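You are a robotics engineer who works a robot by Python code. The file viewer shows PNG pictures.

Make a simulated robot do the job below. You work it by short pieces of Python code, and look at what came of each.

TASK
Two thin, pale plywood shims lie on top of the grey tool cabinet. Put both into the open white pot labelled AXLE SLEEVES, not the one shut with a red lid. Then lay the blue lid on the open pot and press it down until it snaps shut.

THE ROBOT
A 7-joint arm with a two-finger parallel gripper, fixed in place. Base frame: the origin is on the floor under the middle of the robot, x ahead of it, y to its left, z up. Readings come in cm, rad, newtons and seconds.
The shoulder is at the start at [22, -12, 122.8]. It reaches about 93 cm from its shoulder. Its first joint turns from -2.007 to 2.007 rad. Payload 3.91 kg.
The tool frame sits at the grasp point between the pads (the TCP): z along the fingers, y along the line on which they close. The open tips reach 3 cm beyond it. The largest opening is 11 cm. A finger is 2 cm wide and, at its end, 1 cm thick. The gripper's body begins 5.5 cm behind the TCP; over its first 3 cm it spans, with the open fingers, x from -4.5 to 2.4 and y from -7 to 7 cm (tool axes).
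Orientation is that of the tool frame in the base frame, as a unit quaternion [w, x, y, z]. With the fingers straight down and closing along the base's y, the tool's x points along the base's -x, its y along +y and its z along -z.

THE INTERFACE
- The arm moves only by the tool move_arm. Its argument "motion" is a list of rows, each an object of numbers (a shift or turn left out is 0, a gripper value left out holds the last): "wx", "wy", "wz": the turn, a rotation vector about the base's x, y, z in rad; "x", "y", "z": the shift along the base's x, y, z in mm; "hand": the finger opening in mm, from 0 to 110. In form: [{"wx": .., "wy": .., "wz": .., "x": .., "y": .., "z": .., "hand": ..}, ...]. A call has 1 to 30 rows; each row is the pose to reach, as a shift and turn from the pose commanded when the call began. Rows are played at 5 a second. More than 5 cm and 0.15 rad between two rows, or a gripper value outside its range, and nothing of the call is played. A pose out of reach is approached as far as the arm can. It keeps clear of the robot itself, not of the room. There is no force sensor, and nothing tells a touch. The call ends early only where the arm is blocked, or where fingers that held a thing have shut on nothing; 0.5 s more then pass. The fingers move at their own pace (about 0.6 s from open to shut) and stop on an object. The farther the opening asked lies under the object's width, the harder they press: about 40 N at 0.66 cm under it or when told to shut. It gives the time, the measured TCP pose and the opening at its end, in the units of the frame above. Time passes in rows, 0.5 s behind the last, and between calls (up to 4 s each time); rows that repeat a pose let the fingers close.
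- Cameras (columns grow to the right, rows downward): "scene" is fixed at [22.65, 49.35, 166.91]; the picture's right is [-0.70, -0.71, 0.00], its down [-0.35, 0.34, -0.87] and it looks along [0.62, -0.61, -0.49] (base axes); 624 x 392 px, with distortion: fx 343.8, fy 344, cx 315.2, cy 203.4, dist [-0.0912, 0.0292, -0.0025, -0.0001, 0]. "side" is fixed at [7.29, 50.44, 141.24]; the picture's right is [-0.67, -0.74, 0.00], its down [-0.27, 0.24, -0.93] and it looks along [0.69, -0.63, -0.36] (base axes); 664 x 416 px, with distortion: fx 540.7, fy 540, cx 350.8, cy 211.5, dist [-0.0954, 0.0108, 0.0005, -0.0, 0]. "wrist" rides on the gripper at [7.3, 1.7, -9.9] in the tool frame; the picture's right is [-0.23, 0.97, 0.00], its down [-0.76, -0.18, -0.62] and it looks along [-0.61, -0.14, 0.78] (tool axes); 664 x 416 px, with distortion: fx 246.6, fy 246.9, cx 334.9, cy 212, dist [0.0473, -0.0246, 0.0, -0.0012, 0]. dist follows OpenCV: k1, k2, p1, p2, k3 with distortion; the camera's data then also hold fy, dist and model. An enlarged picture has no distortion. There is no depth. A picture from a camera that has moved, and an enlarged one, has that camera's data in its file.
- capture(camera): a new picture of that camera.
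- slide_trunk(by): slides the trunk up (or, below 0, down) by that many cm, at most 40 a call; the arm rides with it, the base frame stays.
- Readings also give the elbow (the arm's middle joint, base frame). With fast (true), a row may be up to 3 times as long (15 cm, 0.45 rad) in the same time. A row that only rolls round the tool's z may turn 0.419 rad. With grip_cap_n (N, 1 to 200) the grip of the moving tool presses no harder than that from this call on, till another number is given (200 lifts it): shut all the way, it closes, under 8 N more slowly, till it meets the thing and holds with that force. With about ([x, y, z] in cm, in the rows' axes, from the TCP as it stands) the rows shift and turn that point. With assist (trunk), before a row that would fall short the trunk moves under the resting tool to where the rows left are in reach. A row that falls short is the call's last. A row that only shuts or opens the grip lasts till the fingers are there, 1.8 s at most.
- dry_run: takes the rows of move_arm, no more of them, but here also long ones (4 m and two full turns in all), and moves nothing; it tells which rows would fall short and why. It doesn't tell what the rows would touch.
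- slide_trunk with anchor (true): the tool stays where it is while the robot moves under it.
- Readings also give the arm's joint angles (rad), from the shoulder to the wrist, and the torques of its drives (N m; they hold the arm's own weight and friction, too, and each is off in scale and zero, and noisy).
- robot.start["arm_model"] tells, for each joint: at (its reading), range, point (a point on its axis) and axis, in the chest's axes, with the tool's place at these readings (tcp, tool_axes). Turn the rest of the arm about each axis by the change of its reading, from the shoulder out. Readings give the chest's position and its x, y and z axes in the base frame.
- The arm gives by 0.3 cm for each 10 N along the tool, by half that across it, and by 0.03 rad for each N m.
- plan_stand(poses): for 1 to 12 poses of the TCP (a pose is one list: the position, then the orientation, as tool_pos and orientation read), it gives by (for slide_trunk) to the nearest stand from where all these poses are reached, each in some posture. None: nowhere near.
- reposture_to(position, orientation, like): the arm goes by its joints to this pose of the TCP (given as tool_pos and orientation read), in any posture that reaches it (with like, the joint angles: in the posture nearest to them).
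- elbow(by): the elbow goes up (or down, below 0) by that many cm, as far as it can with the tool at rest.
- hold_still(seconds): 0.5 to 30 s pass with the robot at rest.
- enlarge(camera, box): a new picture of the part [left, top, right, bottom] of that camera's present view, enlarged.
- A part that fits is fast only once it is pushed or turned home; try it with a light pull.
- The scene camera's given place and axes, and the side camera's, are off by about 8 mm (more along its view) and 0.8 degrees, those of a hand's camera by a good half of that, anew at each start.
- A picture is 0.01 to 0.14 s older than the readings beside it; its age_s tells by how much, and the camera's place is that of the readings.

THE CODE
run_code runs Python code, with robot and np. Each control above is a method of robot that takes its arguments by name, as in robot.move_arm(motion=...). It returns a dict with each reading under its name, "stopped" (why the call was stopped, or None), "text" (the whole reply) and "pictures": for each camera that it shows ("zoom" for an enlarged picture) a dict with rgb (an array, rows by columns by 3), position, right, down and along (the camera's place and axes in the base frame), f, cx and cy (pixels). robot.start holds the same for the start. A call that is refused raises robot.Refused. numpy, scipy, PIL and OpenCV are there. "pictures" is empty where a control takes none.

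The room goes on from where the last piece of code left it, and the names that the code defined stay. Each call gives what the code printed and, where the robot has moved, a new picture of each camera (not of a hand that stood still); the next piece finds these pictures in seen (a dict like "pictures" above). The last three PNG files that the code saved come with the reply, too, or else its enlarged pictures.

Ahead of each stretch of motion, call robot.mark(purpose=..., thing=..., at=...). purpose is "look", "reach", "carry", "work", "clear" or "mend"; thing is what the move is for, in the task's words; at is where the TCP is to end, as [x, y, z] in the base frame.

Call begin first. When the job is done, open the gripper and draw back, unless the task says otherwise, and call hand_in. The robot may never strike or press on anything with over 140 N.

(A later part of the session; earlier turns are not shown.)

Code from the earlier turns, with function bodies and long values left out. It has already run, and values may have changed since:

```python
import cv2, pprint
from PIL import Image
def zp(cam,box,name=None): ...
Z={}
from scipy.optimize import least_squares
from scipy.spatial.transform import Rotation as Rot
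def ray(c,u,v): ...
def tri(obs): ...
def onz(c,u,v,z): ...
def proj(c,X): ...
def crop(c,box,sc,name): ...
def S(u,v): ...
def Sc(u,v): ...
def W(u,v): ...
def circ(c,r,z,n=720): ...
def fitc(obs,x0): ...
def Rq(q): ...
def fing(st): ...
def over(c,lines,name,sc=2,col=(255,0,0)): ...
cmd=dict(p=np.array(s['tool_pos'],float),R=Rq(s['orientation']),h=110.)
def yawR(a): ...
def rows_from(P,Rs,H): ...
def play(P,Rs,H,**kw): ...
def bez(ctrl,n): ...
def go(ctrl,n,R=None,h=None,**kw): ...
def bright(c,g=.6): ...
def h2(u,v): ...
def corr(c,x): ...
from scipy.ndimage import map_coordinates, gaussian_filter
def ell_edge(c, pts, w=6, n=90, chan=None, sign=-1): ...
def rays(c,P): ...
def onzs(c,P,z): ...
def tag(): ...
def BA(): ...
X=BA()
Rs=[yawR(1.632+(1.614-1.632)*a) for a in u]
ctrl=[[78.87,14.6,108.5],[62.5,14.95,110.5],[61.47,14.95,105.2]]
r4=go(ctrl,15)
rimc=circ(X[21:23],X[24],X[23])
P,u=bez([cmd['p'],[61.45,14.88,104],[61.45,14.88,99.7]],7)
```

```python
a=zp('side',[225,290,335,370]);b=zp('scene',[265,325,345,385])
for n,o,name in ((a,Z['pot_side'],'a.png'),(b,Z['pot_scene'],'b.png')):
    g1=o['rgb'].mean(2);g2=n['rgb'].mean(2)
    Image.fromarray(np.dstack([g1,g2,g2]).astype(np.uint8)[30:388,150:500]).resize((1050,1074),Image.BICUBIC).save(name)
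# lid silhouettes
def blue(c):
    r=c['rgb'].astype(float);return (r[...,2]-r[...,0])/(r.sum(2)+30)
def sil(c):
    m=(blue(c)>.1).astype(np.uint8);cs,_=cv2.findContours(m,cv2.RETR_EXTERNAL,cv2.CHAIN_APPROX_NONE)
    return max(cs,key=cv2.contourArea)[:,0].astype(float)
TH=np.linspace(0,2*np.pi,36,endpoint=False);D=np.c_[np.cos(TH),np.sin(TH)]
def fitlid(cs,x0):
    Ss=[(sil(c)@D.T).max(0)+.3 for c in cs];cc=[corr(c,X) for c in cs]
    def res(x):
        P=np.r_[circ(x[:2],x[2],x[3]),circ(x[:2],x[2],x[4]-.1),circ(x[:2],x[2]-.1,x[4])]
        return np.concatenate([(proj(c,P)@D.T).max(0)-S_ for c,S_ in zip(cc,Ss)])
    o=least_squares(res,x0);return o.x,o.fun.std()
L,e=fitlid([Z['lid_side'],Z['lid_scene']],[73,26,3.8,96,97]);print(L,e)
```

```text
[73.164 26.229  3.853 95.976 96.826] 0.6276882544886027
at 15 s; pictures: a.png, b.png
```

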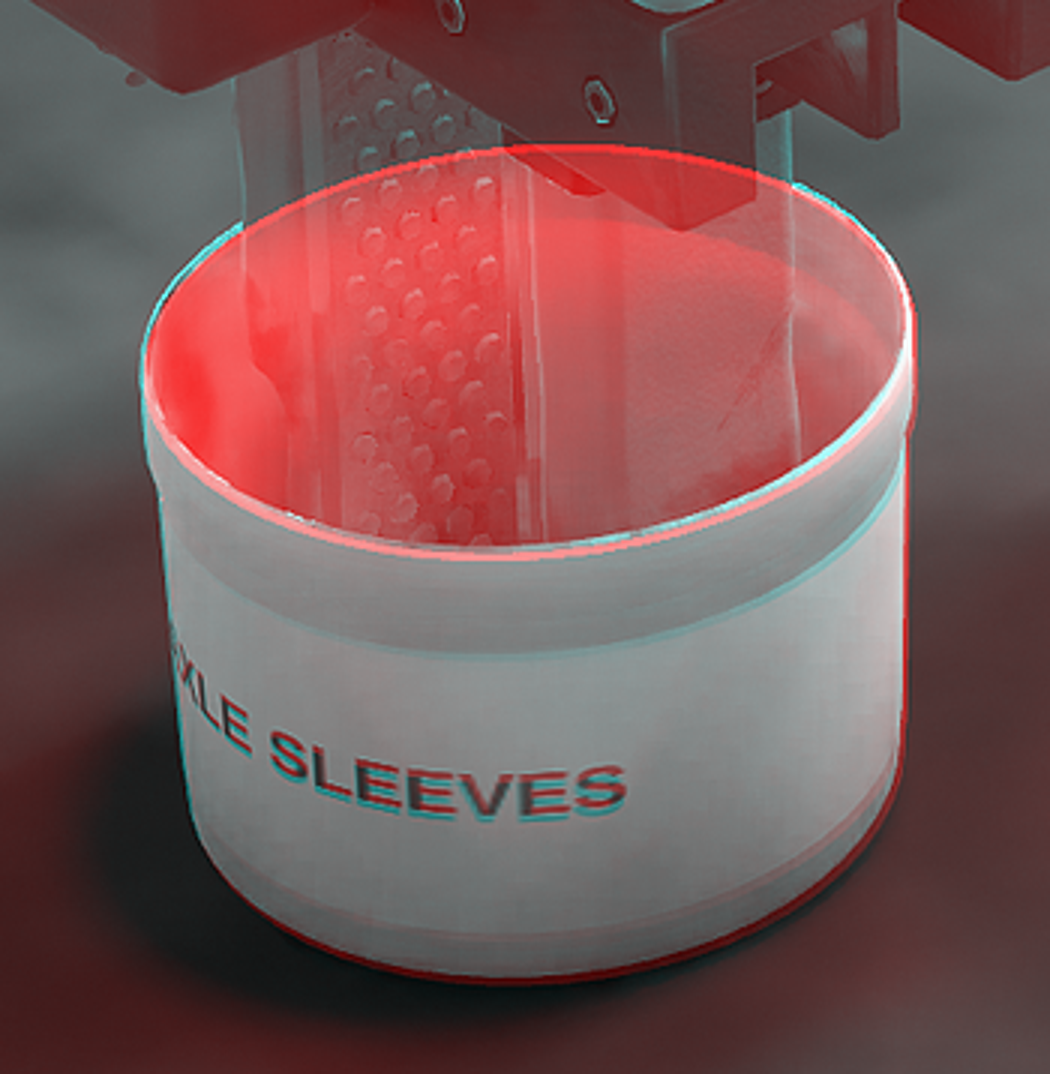

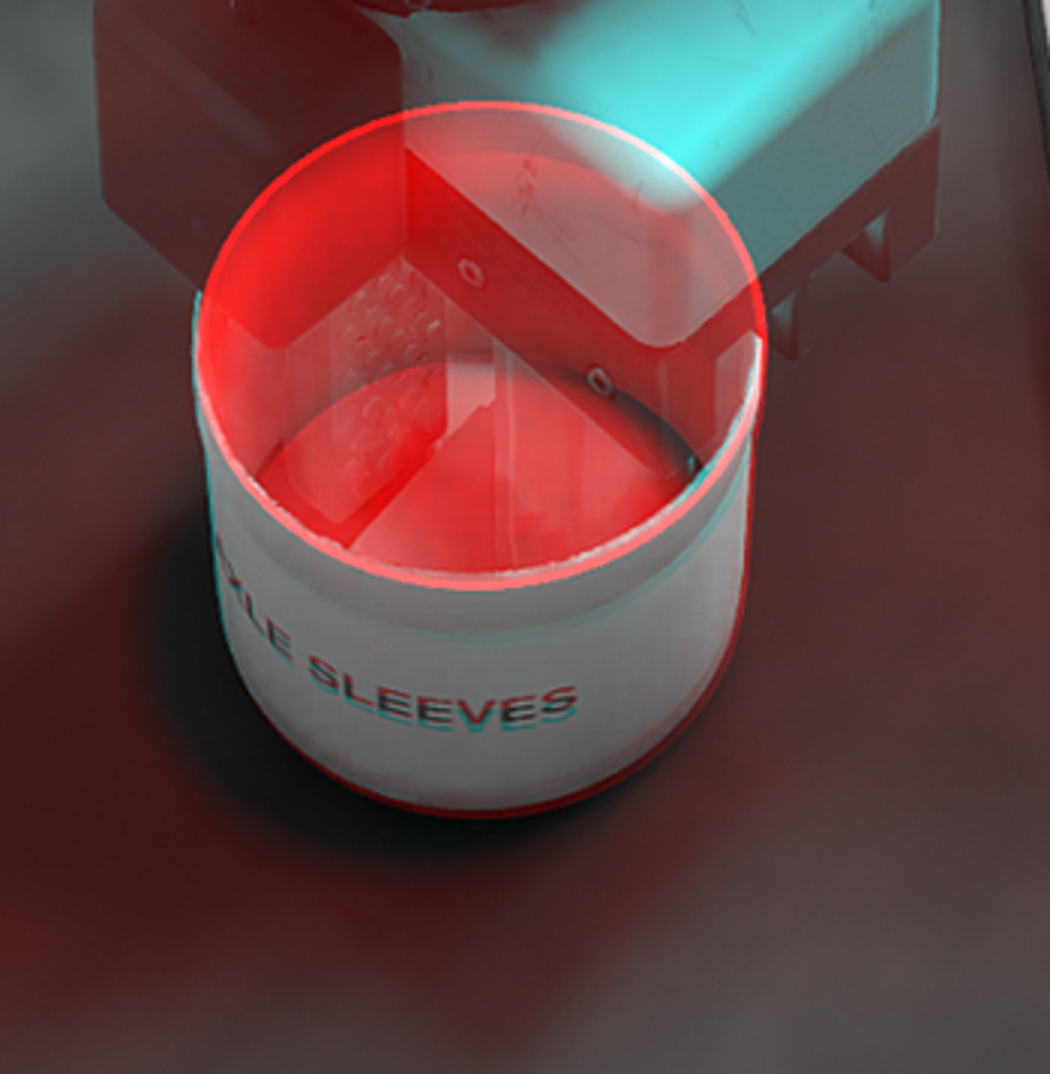

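```python
robot.mark(purpose="clear",thing="two plywood shims",at=[61.55,14.88,105.2])
P,u=bez([cmd['p'],[61.55,14.86,101],[61.55,14.88,105.2]],7)
r6=play(list(P),[cmd['R']]*7,[28.5]+[25]*6)
Z['pot_w6']=zp('wrist',[235,75,440,215]);Z['f6_side']=zp('side',[225,290,335,370]);Z['f6_scene']=zp('scene',[265,325,345,385]);Z['lid_w6']=zp('wrist',[185,220,295,290]);tag()
for k,n in (('pot_w6','a'),('f6_side','b'),('f6_scene','c')): over(corr(Z[k],X),[rimc],n+'.png',sc=1)
```

```text
time_s: 16.9
tool_pos: [61.71, 14.82, 105.18]
orientation: [0.0, 0.722, -0.692, -0.001]
opening: 2.36
joint angles: [-0.206, 0.695, 0.515, 1.908, -0.522, 0.679, -0.576]
joint torques: [-0.63, -17.25, 3.36, -4.57, -0.08, -0.02, 0.04]
elbow: [48.23, -5.06, 150.04]
joints allow a turn about the tool's z of: [4.887, -2.967]
trunk travel left (down, up): [-80.3, 18.7]
chest position: [22.05, -0.06, 122.84]
chest axes: [[1.0, 0.0, -0.001], [0.0, 1.0, 0.0002], [0.001, -0.0002, 1.0]]
stopped None cmd [ 61.55  14.88 105.2 ] rot err [ 0.001  0.001 -0.001]
at 17 s; pictures: scene, wrist, side, a.png, b.png, c.png
```

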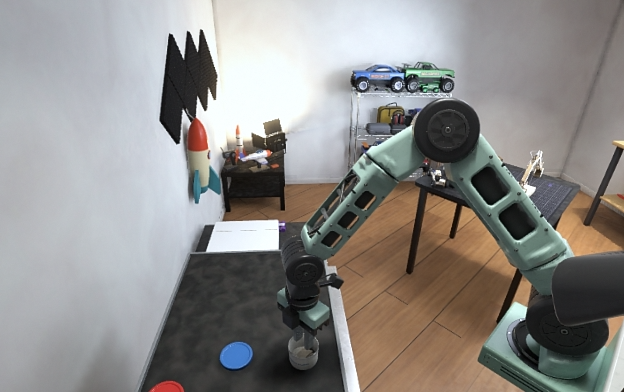

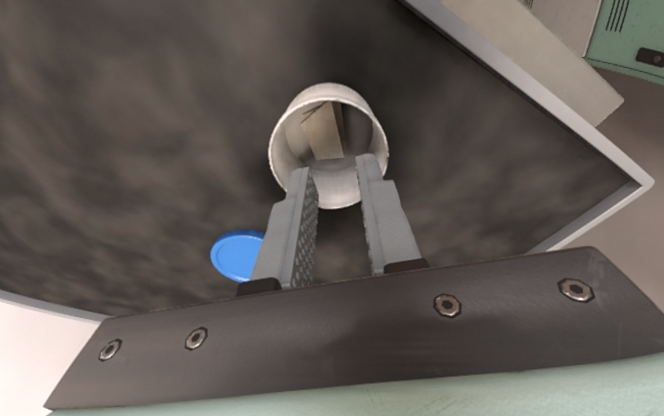

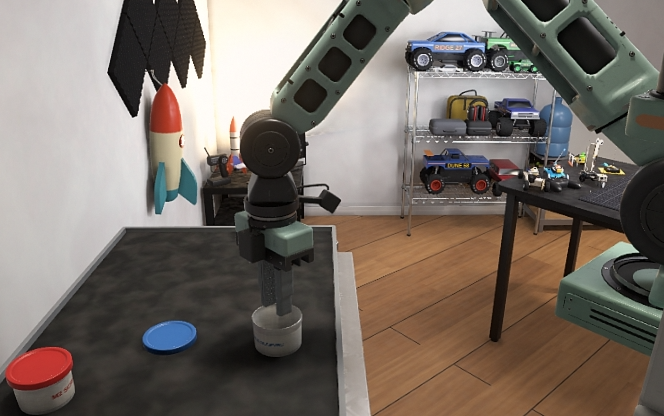

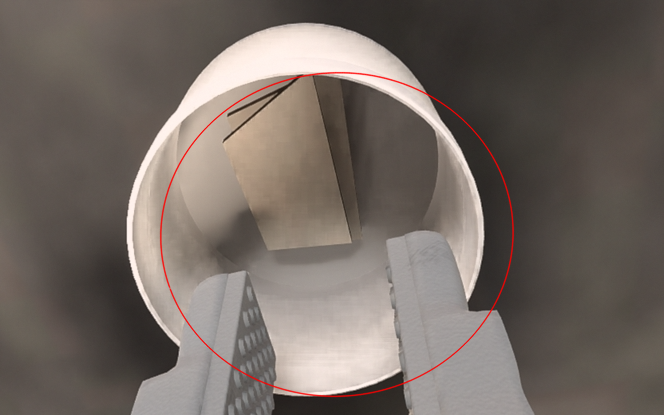

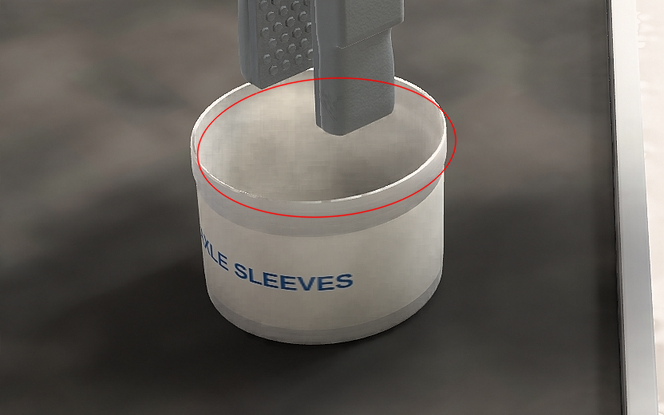

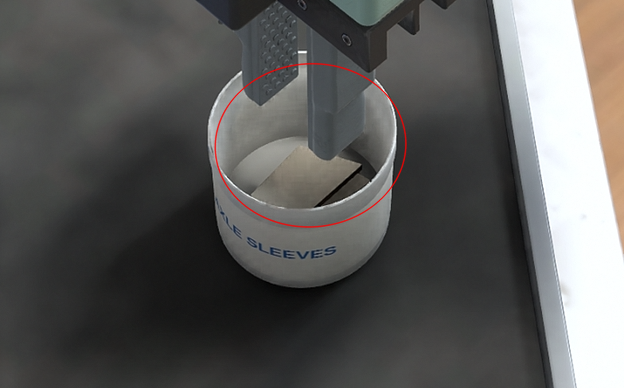

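```python
robot.mark(purpose="reach",thing="blue lid",at=[73.16,26.23,101.3])
ctrl=[[63,16.3,108],[73.16,26.23,109],[73.16,26.23,101.3]]
r7=go(ctrl,12,h=98)
Z['lid_w7']=zp('wrist',[215,95,465,250]);Z['f7_side']=zp('side',[115,295,235,370]);Z['f7_scene']=zp('scene',[195,322,285,379])
Z['p7_side']=zp('side',[225,290,335,370]);Z['p7_scene']=zp('scene',[265,325,345,385]);tag()
lc=[circ(L[:2],L[2],L[3]),circ(L[:2],L[2],L[4]-.05)]
for k,n in (('lid_w7','a'),('f7_side','b'),('f7_scene','c')): over(corr(Z[k],X),lc+fing(r7),n+'.png',sc=1)
```

```text
time_s: 19.7
tool_pos: [73.25, 26.17, 101.23]
orientation: [0.001, 0.722, -0.692, -0.001]
opening: 9.66
joint angles: [-0.391, 1.082, 0.489, 1.192, -0.515, 0.991, -0.677]
joint torques: [-0.97, -23.7, 3.79, -6.34, -0.07, -0.05, 0.01]
elbow: [53.77, 3.11, 137.98]
joints allow a turn about the tool's z of: [4.363, -2.618]
trunk travel left (down, up): [-80.3, 18.7]
chest position: [22.07, -0.04, 122.84]
chest axes: [[1.0, 0.0, -0.0012], [0.0, 1.0, 0.0], [0.0012, 0.0, 1.0]]
stopped None cmd [ 73.16  26.23 101.3 ] rot err [-0.     0.003 -0.001]
at 20 s; pictures: scene, wrist, side, a.png, b.png, c.png
```

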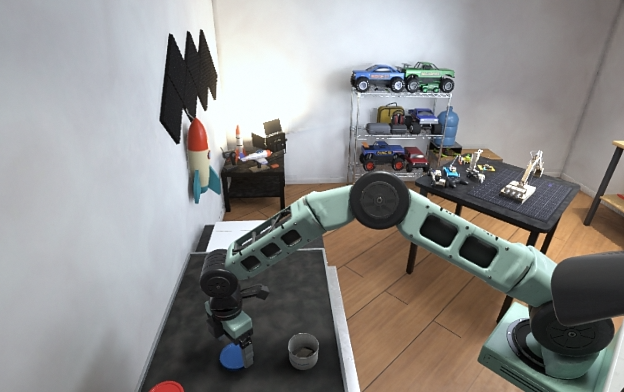

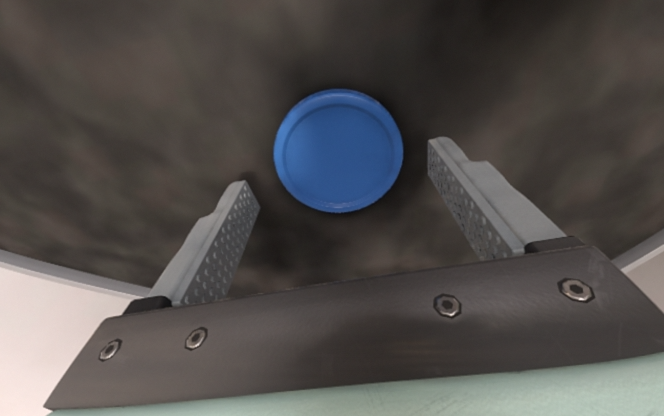

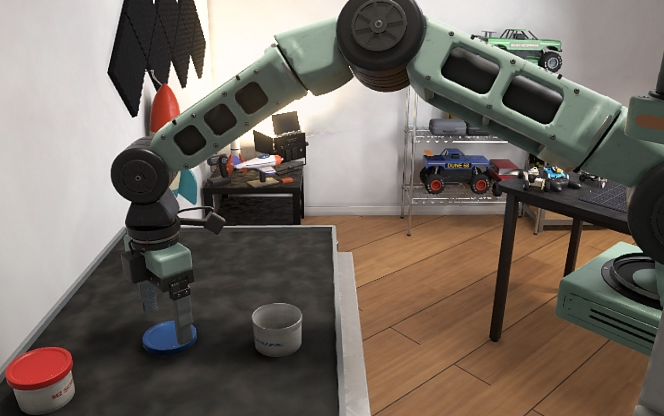

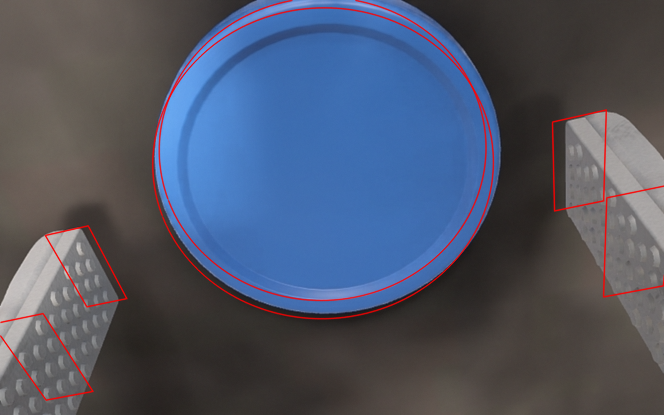

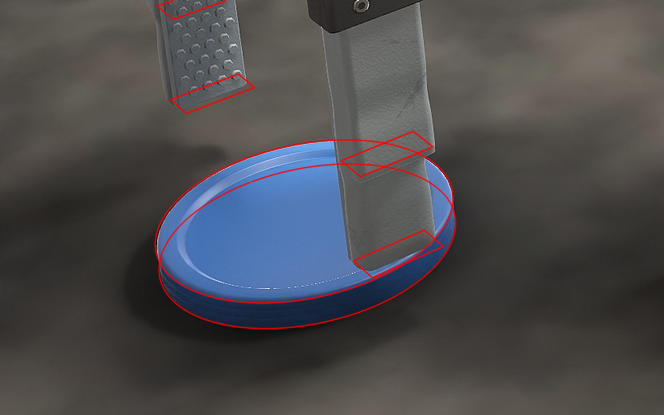

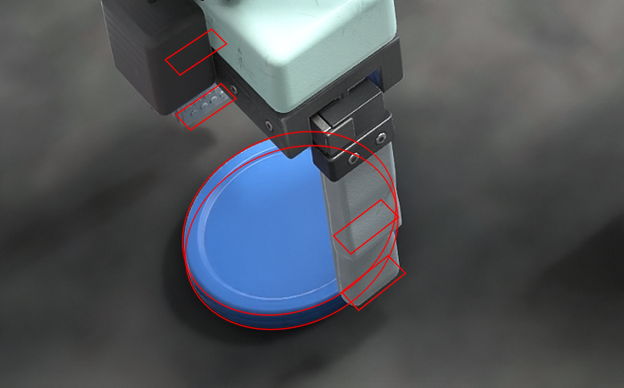

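```python
Z['lid_w7']=zp('wrist',[220,75,460,225]);tag()
def fitlid_xy(c,x0,z0,hh=0.85,r=3.853,freez=False):
    S_=(sil(c)@D.T).max(0)+.3;cc=corr(c,X)
    def res(x):
        z=x[2] if freez else z0
        P=np.r_[circ(x[:2],r,z),circ(x[:2],r,z+hh-.1),circ(x[:2],r-.1,z+hh)]
        return (proj(cc,P)@D.T).max(0)-S_
    o=least_squares(res,list(x0)+[z0]);return o.x,o.fun.std()
for fz in (False,True):
    l,e=fitlid_xy(Z['lid_w7'],L[:2],96,freez=fz);print(l,e,'rel',l-r7['tool_pos'])
def fitrim(cs,c0,z0=100.72,freez=True):
    c0=np.array(c0,float)
    for w in (7,4):
        obs=[]
        for c in cs:
            cc=corr(c,X);obs.append((cc,ell_edge(c,proj(cc,circ(c0,3.514,z0,24)),w)))
        def res(x): return np.concatenate([np.linalg.norm(onzs(c,P,x[2] if freez else z0)[:,:2]-x[:2],axis=1)-3.514 for c,P in obs])
        o=least_squares(res,[c0[0],c0[1],z0],loss='soft_l1',f_scale=.02);c0=o.x[:2]
    return o.x,np.median(abs(o.fun)),len(o.fun)
pp=fitrim([Z['p7_side'],Z['p7_scene']],[62.15,14.72]);print(pp)
print(fitrim([Z['p7_side'],Z['p7_scene']],[62.15,14.72],freez=False))
over(corr(Z['pot_w6'],X),[circ(pp[0],3.514,pp[0][2])],'a.png')
over(corr(Z['p7_scene'],X),[circ(pp[0],3.514,pp[0][2])],'b.png')
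```

```text
[73.017 26.013 96.   ] 0.8545392561874297 rel [-0.233 -0.157 -5.23 ]
[73.009 25.946 96.219] 0.40060995668480615 rel [-0.241 -0.224 -5.011]
(array([ 62.15 ,  14.654, 100.71 ]), np.float64(0.011111188161957664), 180)
(array([ 62.14 ,  14.662, 100.72 ]), np.float64(0.01075732434686949), 180)
at 20 s; pictures: a.png, b.png
```

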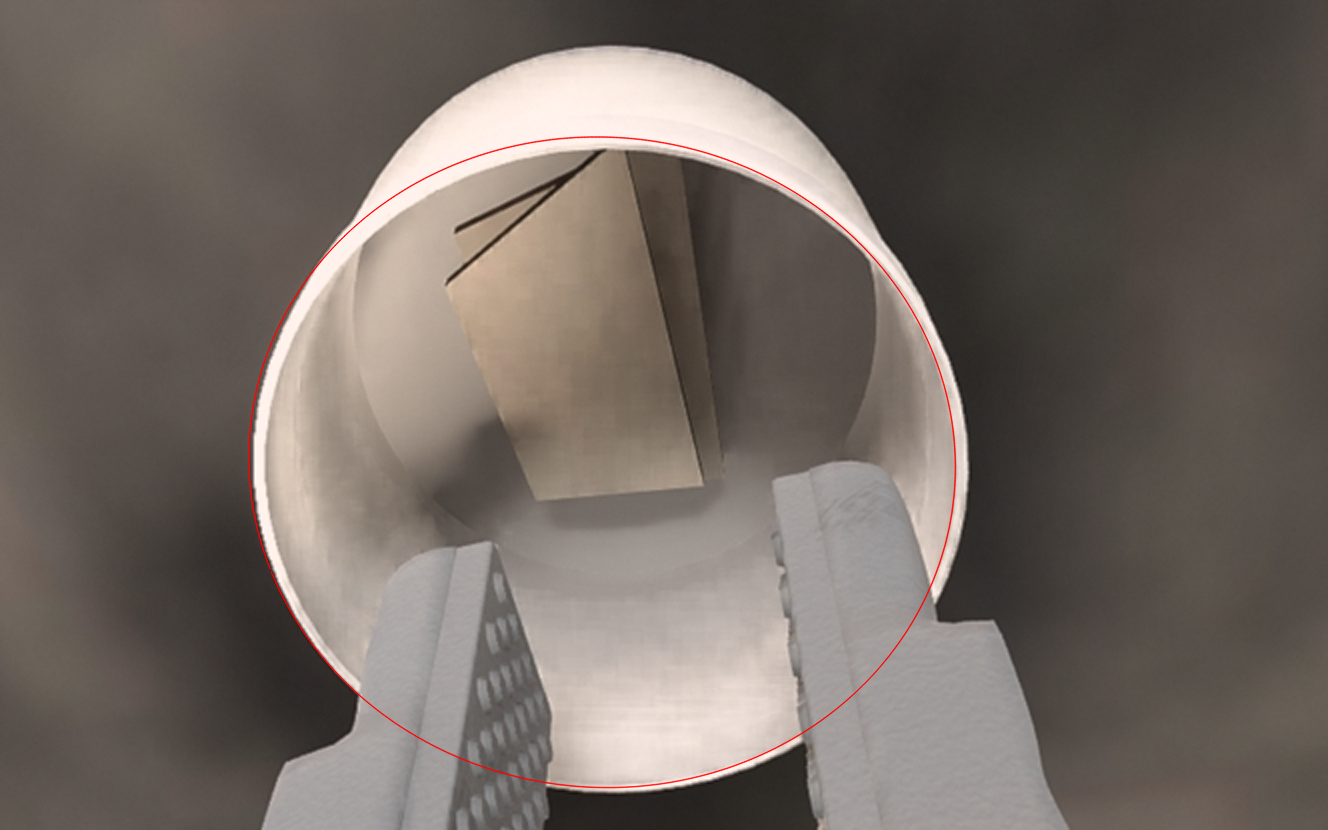

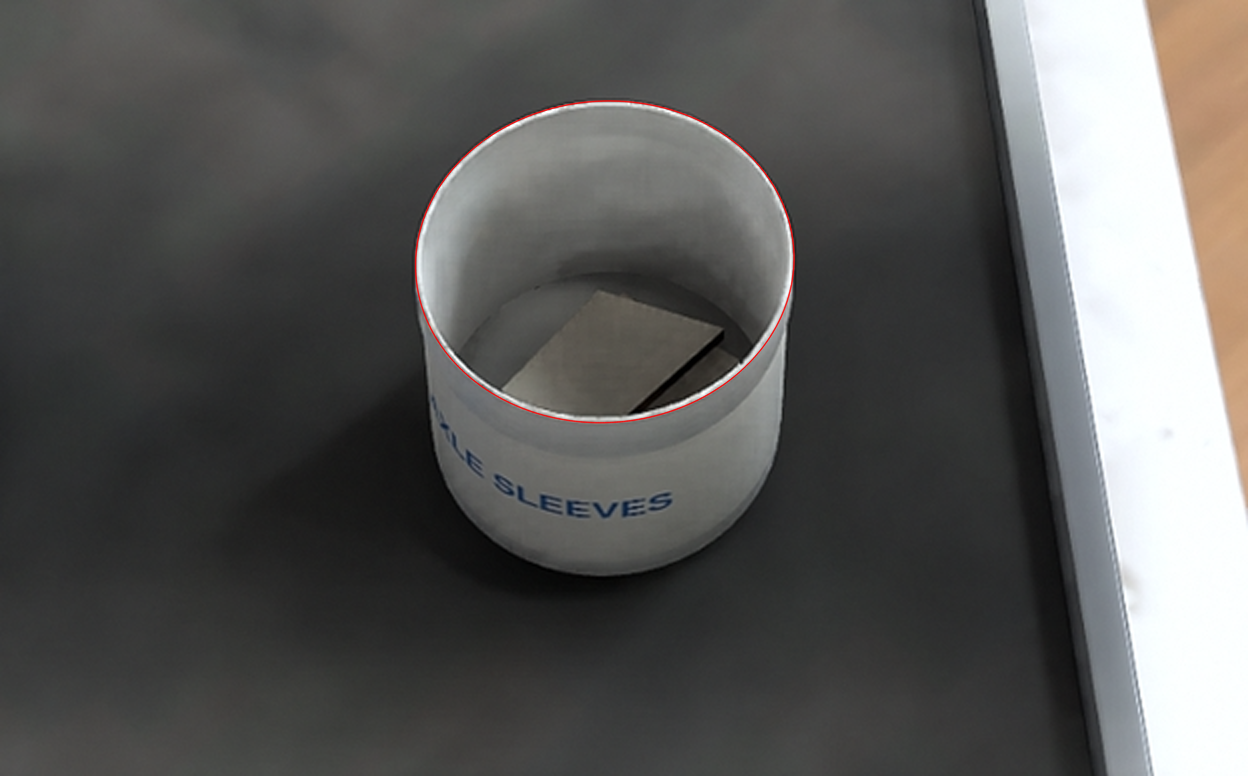

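```python
POT=np.array([62.14,14.66])
robot.mark(purpose="reach",thing="blue lid",at=[72.97,26.08,99.12])
P,u=bez([cmd['p'],[72.97,26.08,100.3],[72.97,26.08,99.12]],5)
r8=play(list(P)+[P[-1]],[cmd['R']]*6,[98,98,94,94,94,0],grip_cap_n=40)
Z['lid_w8']=zp('wrist',[205,80,475,250]);Z['f8_side']=zp('side',[115,295,235,370]);Z['f8_scene']=zp('scene',[195,322,285,379]);tag()
for k,n in (('lid_w8','a'),('f8_side','b'),('f8_scene','c')): over(corr(Z[k],X),lc,n+'.png',sc=1)
for fz in (False,True):
    l,e=fitlid_xy(Z['lid_w8'],L[:2],96,freez=fz);print(l,e,'rel',l-r8['tool_pos'])
```

```text
time_s: 22.2
tool_pos: [72.96, 26.04, 98.9]
orientation: [0.001, 0.722, -0.692, 0.0]
opening: 7.69
joint angles: [-0.396, 1.11, 0.471, 1.204, -0.525, 0.946, -0.667]
joint torques: [-0.15, -23.47, 4.35, -5.99, 0.07, 0.09, -0.04]
elbow: [54.26, 3.5, 137.06]
joints allow a turn about the tool's z of: [4.363, -2.618]
trunk travel left (down, up): [-80.3, 18.7]
chest position: [22.07, -0.04, 122.84]
chest axes: [[1.0, 0.0, -0.0012], [0.0, 1.0, 0.0], [0.0012, 0.0, 1.0]]
stopped None cmd [72.97 26.08 99.12] rot err [-0.001  0.001 -0.001]
[73.004 26.148 96.   ] 0.9791724700961594 rel [ 0.044  0.108 -2.9  ]
[72.993 26.083 96.185] 0.5396822959757411 rel [ 0.033  0.043 -2.715]
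at 22 s; pictures: scene, wrist, side, a.png, b.png, c.png
```

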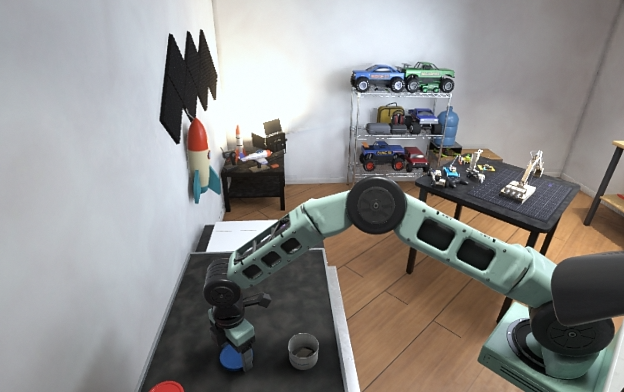

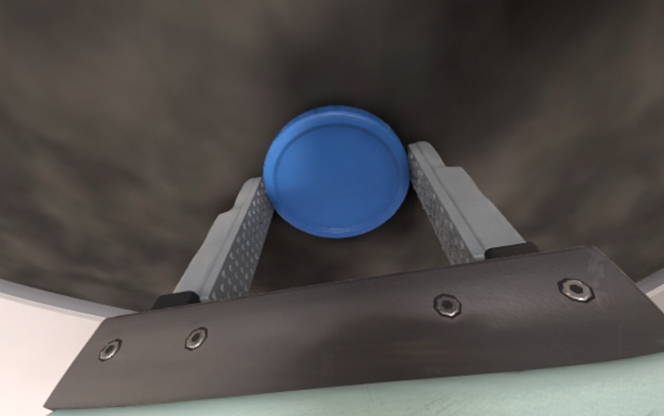

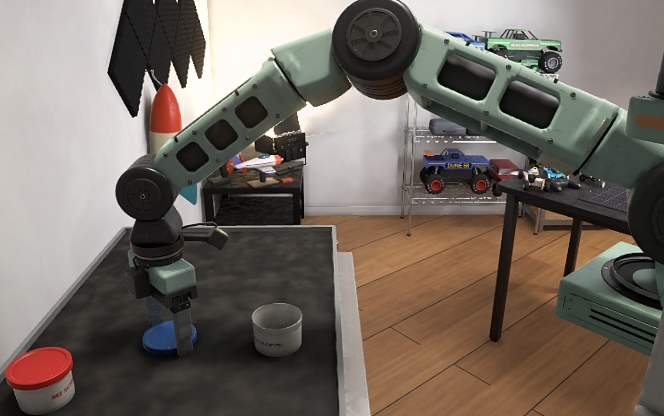

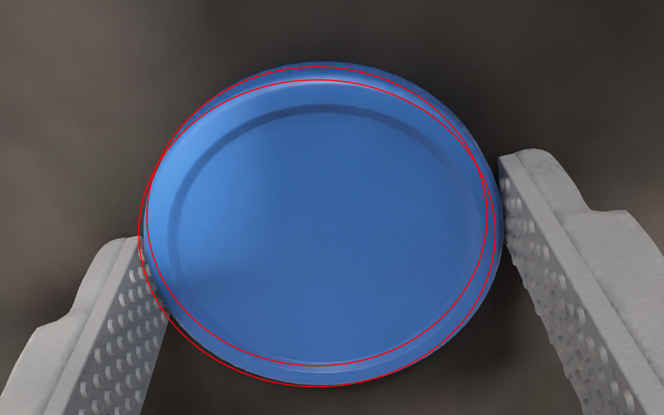

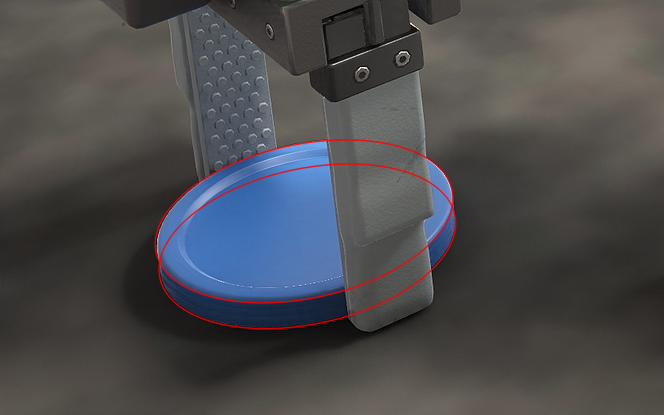

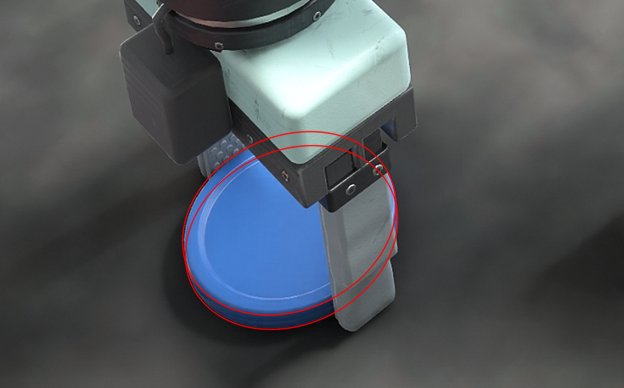

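```python
robot.mark(purpose="carry",thing="blue lid",at=[62.06,14.62,104.8])
ctrl=[[72.97,26.08,108.5],[62.5,15.1,110],[62.06,14.62,104.8]]
r9=go(ctrl,14)
Z['lid_w9']=zp('wrist',[205,70,475,245]);Z['f9_side']=zp('side',[222,280,332,360]);Z['f9_scene']=zp('scene',[265,320,345,380]);tag()
rimc=circ(POT,3.514,100.72)
for k,n in (('lid_w9','a'),('f9_side','b'),('f9_scene','c')): over(corr(Z[k],X),[rimc],n+'.png',sc=2)
for fz in (False,True):
    l,e=fitlid_xy(Z['lid_w9'],POT,101.8,freez=fz);print(l,e,'rel',l-r9['tool_pos'])
```

```text
time_s: 25.4
tool_pos: [62.08, 14.79, 104.85]
orientation: [0.001, 0.722, -0.692, 0.0]
opening: 7.69
joint angles: [-0.204, 0.703, 0.51, 1.904, -0.531, 0.672, -0.576]
joint torques: [-0.8, -17.29, 3.03, -5.11, -0.02, 0.05, 0.01]
elbow: [47.99, -4.77, 149.84]
joints allow a turn about the tool's z of: [4.887, -2.967]
trunk travel left (down, up): [-80.3, 18.7]
chest position: [22.06, -0.06, 122.87]
chest axes: [[1.0, 0.0, -0.001], [0.0, 1.0, 0.0002], [0.001, -0.0002, 1.0]]
stopped None cmd [ 62.06  14.62 104.8 ] rot err [-0.001  0.001 -0.001]
[ 61.823  14.744 101.8  ] 1.0855288017820284 rel [-0.257 -0.046 -3.05 ]
[ 61.81   14.667 102.019] 0.4977174996359424 rel [-0.27  -0.123 -2.831]
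at 25 s; pictures: scene, wrist, side, a.png, b.png, c.png
```

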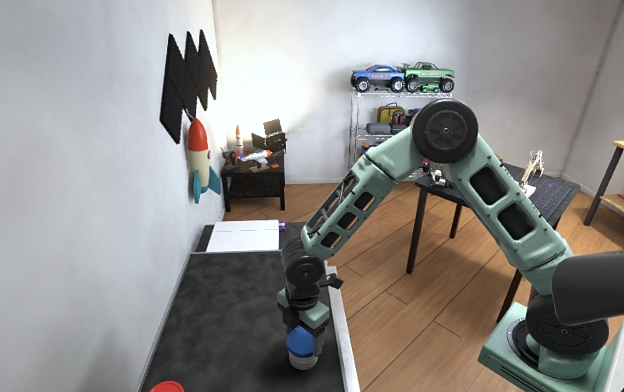

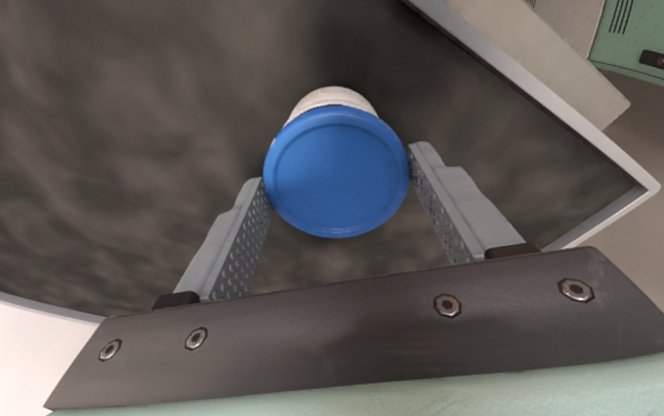

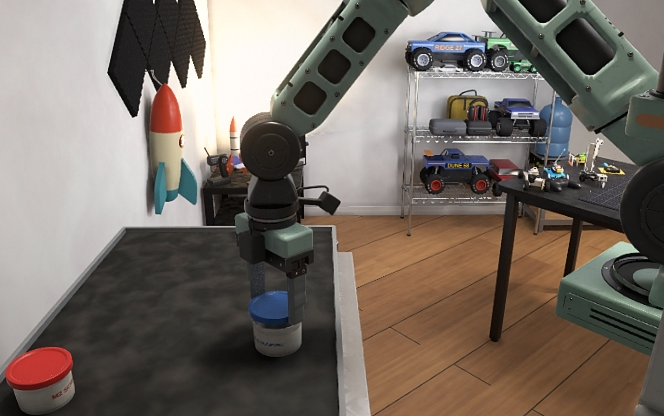

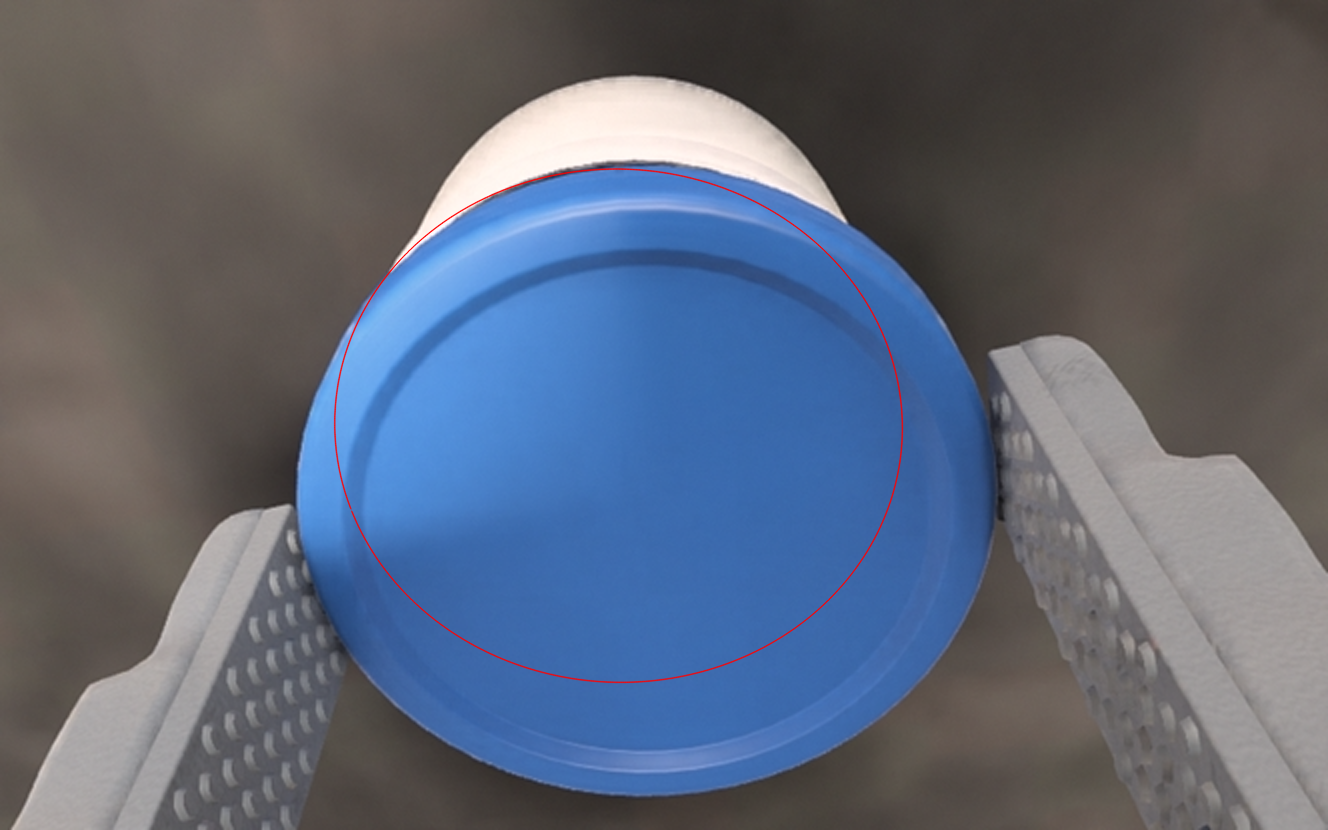

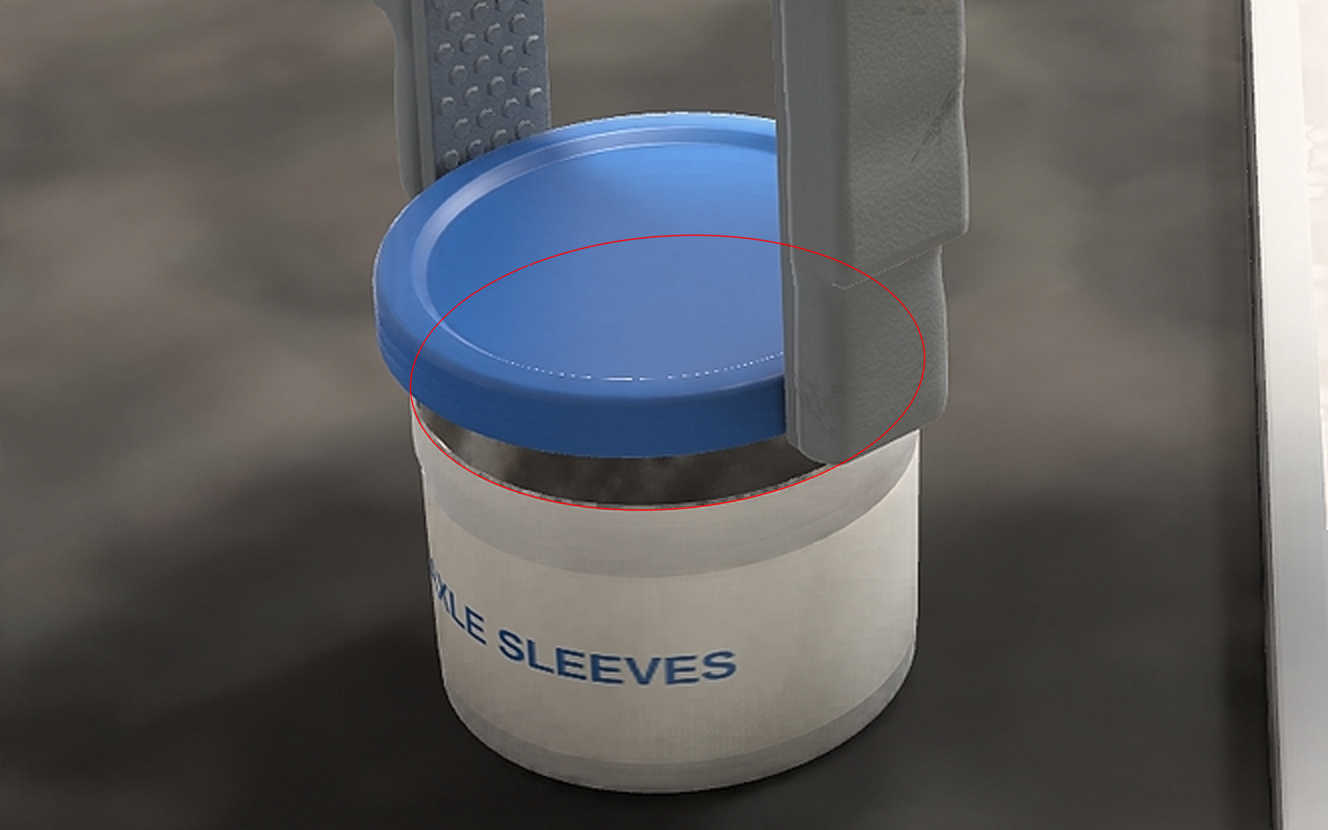

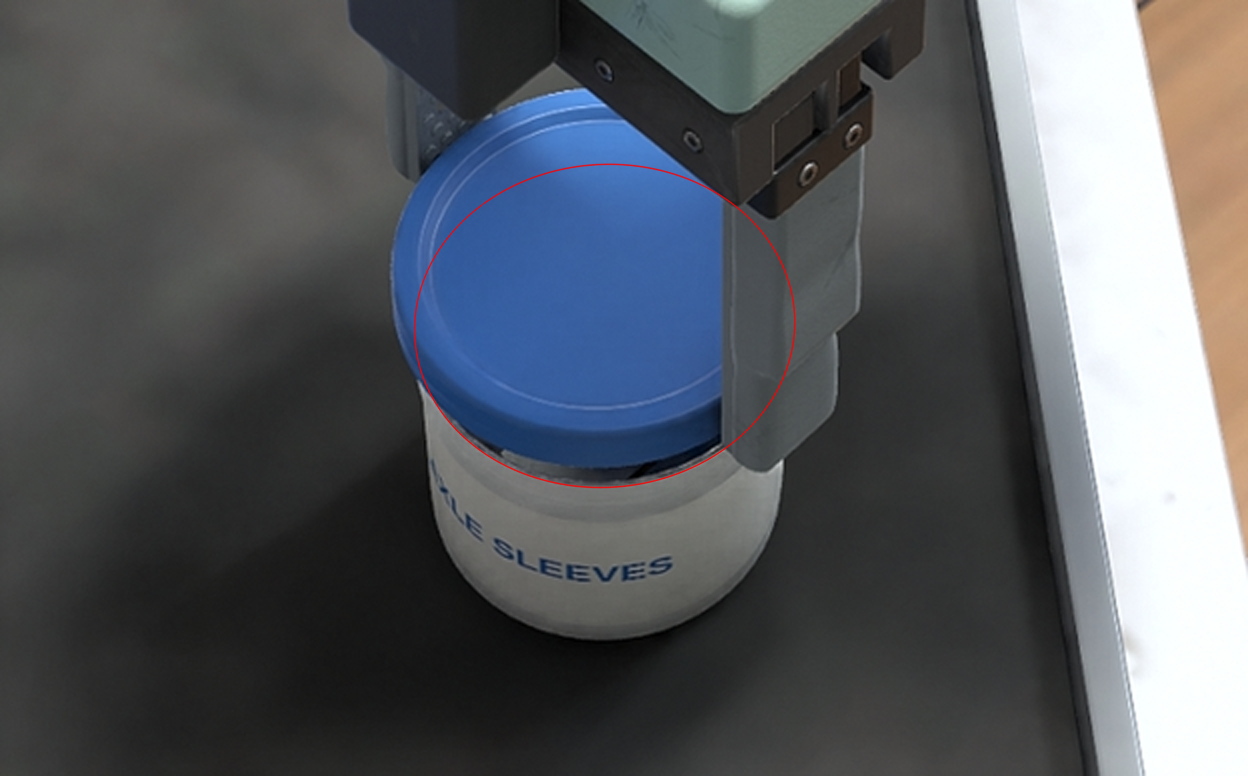

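```python
def lidmodel(x,r=3.853,hh=.85):
    P=np.r_[circ([0,0],r,0),circ([0,0],r,hh-.1),circ([0,0],r-.1,hh)]
    if len(x)>3: P=Rot.from_rotvec([x[3],x[4],0]).apply(P)
    return P+x[:3]
def fitlid_part(cs,x0):
    Ss=[(sil(c)@D.T).max(0)+.3 for c in cs];cc=[corr(c,X) for c in cs]
    deg=np.degrees(TH);ms=[(deg>=75)&(deg<=(275 if c['tag']=='side' else 255)) for c in cs]
    def res(x): return np.concatenate([((proj(c,lidmodel(x))@D.T).max(0)-S_)[m] for c,S_,m in zip(cc,Ss,ms)])
    o=least_squares(res,x0,loss='soft_l1');return o.x,o.fun.std()
print(fitlid_part([Z['f9_side'],Z['f9_scene']],[62.1,14.7,101.8]))
print(fitlid_part([Z['f9_side'],Z['f9_scene']],[62.1,14.7,101.8,0,0]))
print('ref',fitlid_part([Z['lid_side'],Z['lid_scene']],[73,26,96]),L)
# wrist: pot foot edge relative to lid in the same picture
def foot(c,us):
    g=gaussian_filter(c['rgb'].mean(2),.7);return np.array([[u,np.argmax(g[:,u]>165)-.5] for u in us],float)
for k,us in (('pot_w6',range(225,385,6)),('lid_w9',range(240,395,6))):
    cc=corr(Z[k],X);P=onzs(cc,foot(Z[k],us),96.05)
    o=least_squares(lambda x:np.linalg.norm(P[:,:2]-x[:2],axis=1)-3.42,[62,14.6]);print(k,o.x,o.fun.std())
print(fitrim([Z['pot_w6']],[62.05,14.7]))
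```

```text
(array([ 62.128,  14.753, 101.77 ]), np.float64(1.5325664300181085))
(array([ 62.14 ,  14.744, 101.758,   0.002,  -0.014]), np.float64(1.4196420301983863))
ref (array([73.148, 26.232, 95.991]), np.float64(0.6115662216708722)) [73.164 26.229  3.853 95.976 96.826]
pot_w6 [62.114 14.788] 0.006847884188556114
lid_w9 [61.965 14.669] 0.01091930414929078
(array([ 62.047,  14.58 , 100.889]), np.float64(0.008152687222941157), 57)
at 25 s; pictures: none, as the robot has not moved
```

```python
robot.mark(purpose="carry",thing="blue lid",at=[62.11,14.53,103.2])
r10=go([[62.11,14.53,104.5],[62.11,14.53,104.2],[62.11,14.53,103.2]],6)
def look(k,sc=1):
    Z['lid_w'+k]=zp('wrist',[205,70,475,245]);Z[k+'_side']=zp('side',[222,280,332,360]);Z[k+'_scene']=zp('scene',[265,320,345,380]);tag()
    for kk,n in (('lid_w'+k,'a'),(k+'_side','b'),(k+'_scene','c')): over(corr(Z[kk],X),[],n+'.png',sc=sc)
    print(fitlid_part([Z[k+'_side'],Z[k+'_scene']],[62.1,14.7,100.4]))
    print(fitlid_part([Z[k+'_side'],Z[k+'_scene']],[62.1,14.7,100.4,0,0]))
look('10')
```

```text
time_s: 26.9
tool_pos: [62.15, 14.44, 103.3]
orientation: [0.0, 0.722, -0.692, 0.0]
opening: 7.69
joint angles: [-0.215, 0.731, 0.487, 1.906, -0.552, 0.639, -0.565]
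joint torques: [-0.32, -16.93, 2.94, -3.85, 0.05, 0.19, -0.08]
elbow: [48.87, -4.49, 148.99]
joints allow a turn about the tool's z of: [4.887, -2.967]
trunk travel left (down, up): [-80.3, 18.7]
chest position: [22.05, -0.06, 122.88]
chest axes: [[1.0, 0.0, -0.0009], [0.0, 1.0, 0.0002], [0.0009, -0.0002, 1.0]]
stopped None cmd [ 62.11  14.53 103.2 ] rot err [-0.    -0.    -0.001]
(array([ 62.348,  14.594, 100.252]), np.float64(1.2083930204164692))
(array([ 62.35 ,  14.58 , 100.274,  -0.012,  -0.006]), np.float64(1.085037936847468))
at 27 s; pictures: scene, wrist, side, a.png, b.png, c.png
```

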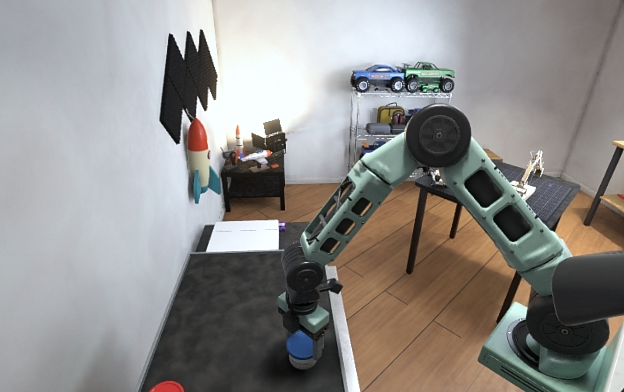

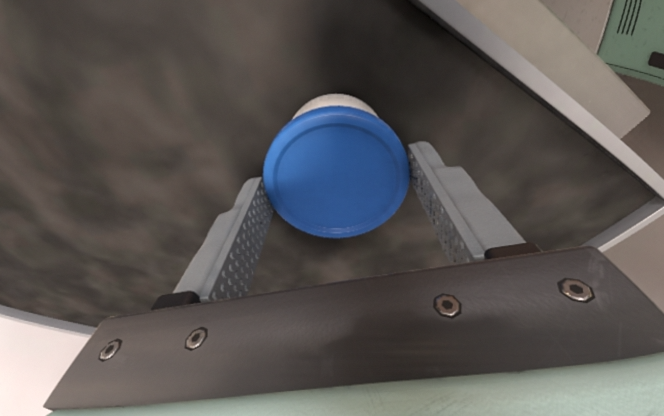

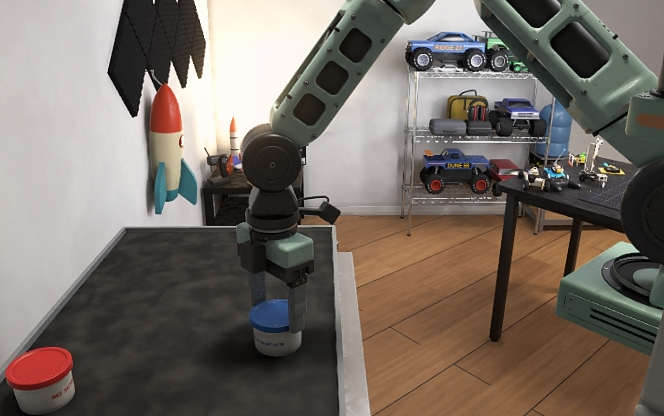

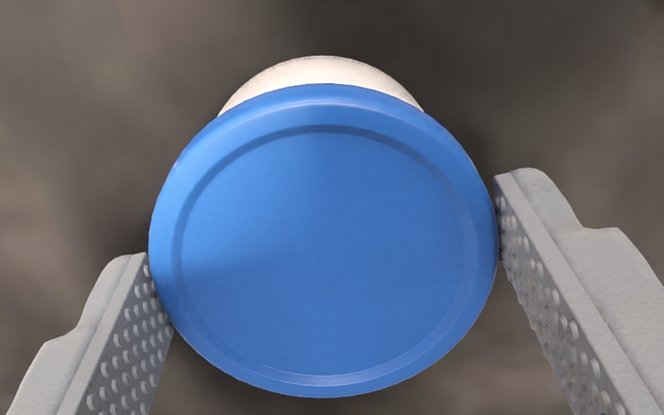

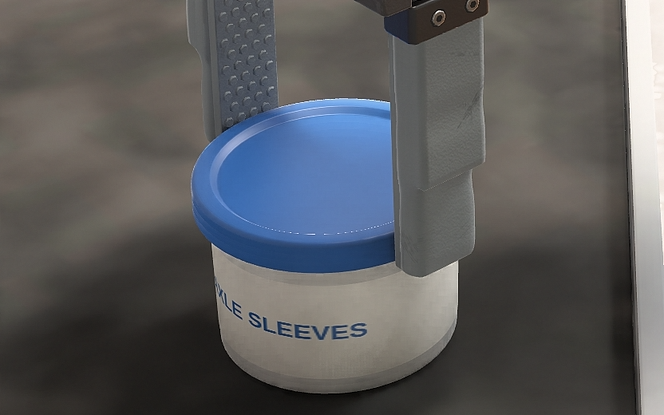

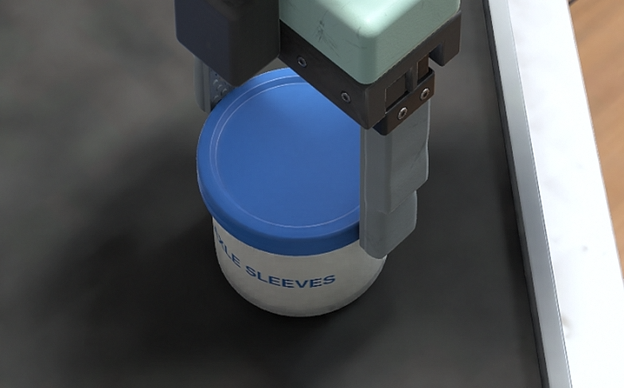

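```python
def shift(a,b,box):
    x0,y0,x1,y1=box;g1=a['rgb'].mean(2).astype(np.float32);g2=b['rgb'].mean(2).astype(np.float32)
    g1=g1-gaussian_filter(g1,4);g2=g2-gaussian_filter(g2,4);m=45
    r=cv2.matchTemplate(g2[y0-m:y1+m,x0-m:x1+m],g1[y0:y1,x0:x1],cv2.TM_CCOEFF_NORMED);j,i=np.unravel_index(r.argmax(),r.shape)
    f=lambda a,b,c:.5*(a-c)/(a-2*b+c)
    return np.array([i-m+f(*r[j,i-1:i+2]),j-m+f(*r[j-1:j+2,i])]),r.max()
def potshift(k):
    a=shift(Z['f9_side'],Z[k+'_side'],(250,312,372,346));b=shift(Z['f9_scene'],Z[k+'_scene'],(245,266,340,296))
    c1=corr(Z['f9_side'],X);c2=corr(Z['f9_scene'],X)
    p0=tri([(c1,320,334),(c2,298,285)])[0];p1=tri([(c1,*(a[0]+[320,334])),(c2,*(b[0]+[298,285]))])[0]
    print('pot shift',a,b,p1-p0)
potshift('10')
cc=corr(Z['lid_w10'],X);P=onzs(cc,foot(Z['lid_w10'],range(250,395,6)),96.05)
o=least_squares(lambda x:np.linalg.norm(P[:,:2]-x[:2],axis=1)-3.42,[62,14.6]);print(o.x,o.fun.std())
print(fitlid_xy(Z['lid_w10'],POT,100.26),fitlid_xy(Z['lid_w10'],POT,100.26,freez=True))
```

```text
pot shift (array([-0.923, -2.777]), np.float32(0.91160685)) (array([-0.99 , -3.107]), np.float32(0.9567202)) [ 0.117 -0.053  0.003]
[62.25  14.601] 0.008986036958192615
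(array([ 62.211,  14.56 , 100.26 ]), np.float64(1.3759697928202883)) (array([ 62.197,  14.481, 100.486]), np.float64(0.9016131695966584))
at 27 s; pictures: none, as the robot has not moved
```

```python
robot.mark(purpose="work",thing="blue lid",at=[62.11,14.53,103.0])
r11=go([[62.09,14.53,101.6]],7)
look('11');potshift('11')
```

```text
time_s: 28.4
tool_pos: [62.23, 14.55, 103.08]
orientation: [-0.001, 0.722, -0.692, 0.0]
opening: 7.69
joint angles: [-0.222, 0.737, 0.48, 1.901, -0.557, 0.637, -0.56]
joint torques: [-2.68, -0.93, 0.62, 1.3, 0.16, -1.08, 0.03]
elbow: [49.15, -3.95, 149.07]
joints allow a turn about the tool's z of: [4.887, -2.967]
trunk travel left (down, up): [-80.3, 18.7]
chest position: [22.05, -0.11, 122.9]
chest axes: [[1.0, 0.0, 0.0], [0.0, 1.0, 0.0007], [0.0, -0.0007, 1.0]]
stopped None cmd [ 62.09  14.53 101.6 ] rot err [ 0.001 -0.001 -0.001]
(array([ 62.366,  14.6  , 100.08 ]), np.float64(1.1829840620710805))
(array([ 62.376,  14.591, 100.076,  -0.001,  -0.008]), np.float64(1.0776728665222601))
pot shift (array([-2.344, -0.935]), np.float32(0.95668864)) (array([-2.234, -1.886]), np.float32(0.92744905)) [ 0.14  -0.017 -0.053]
at 28 s; pictures: scene, wrist, side, a.png, b.png, c.png
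```

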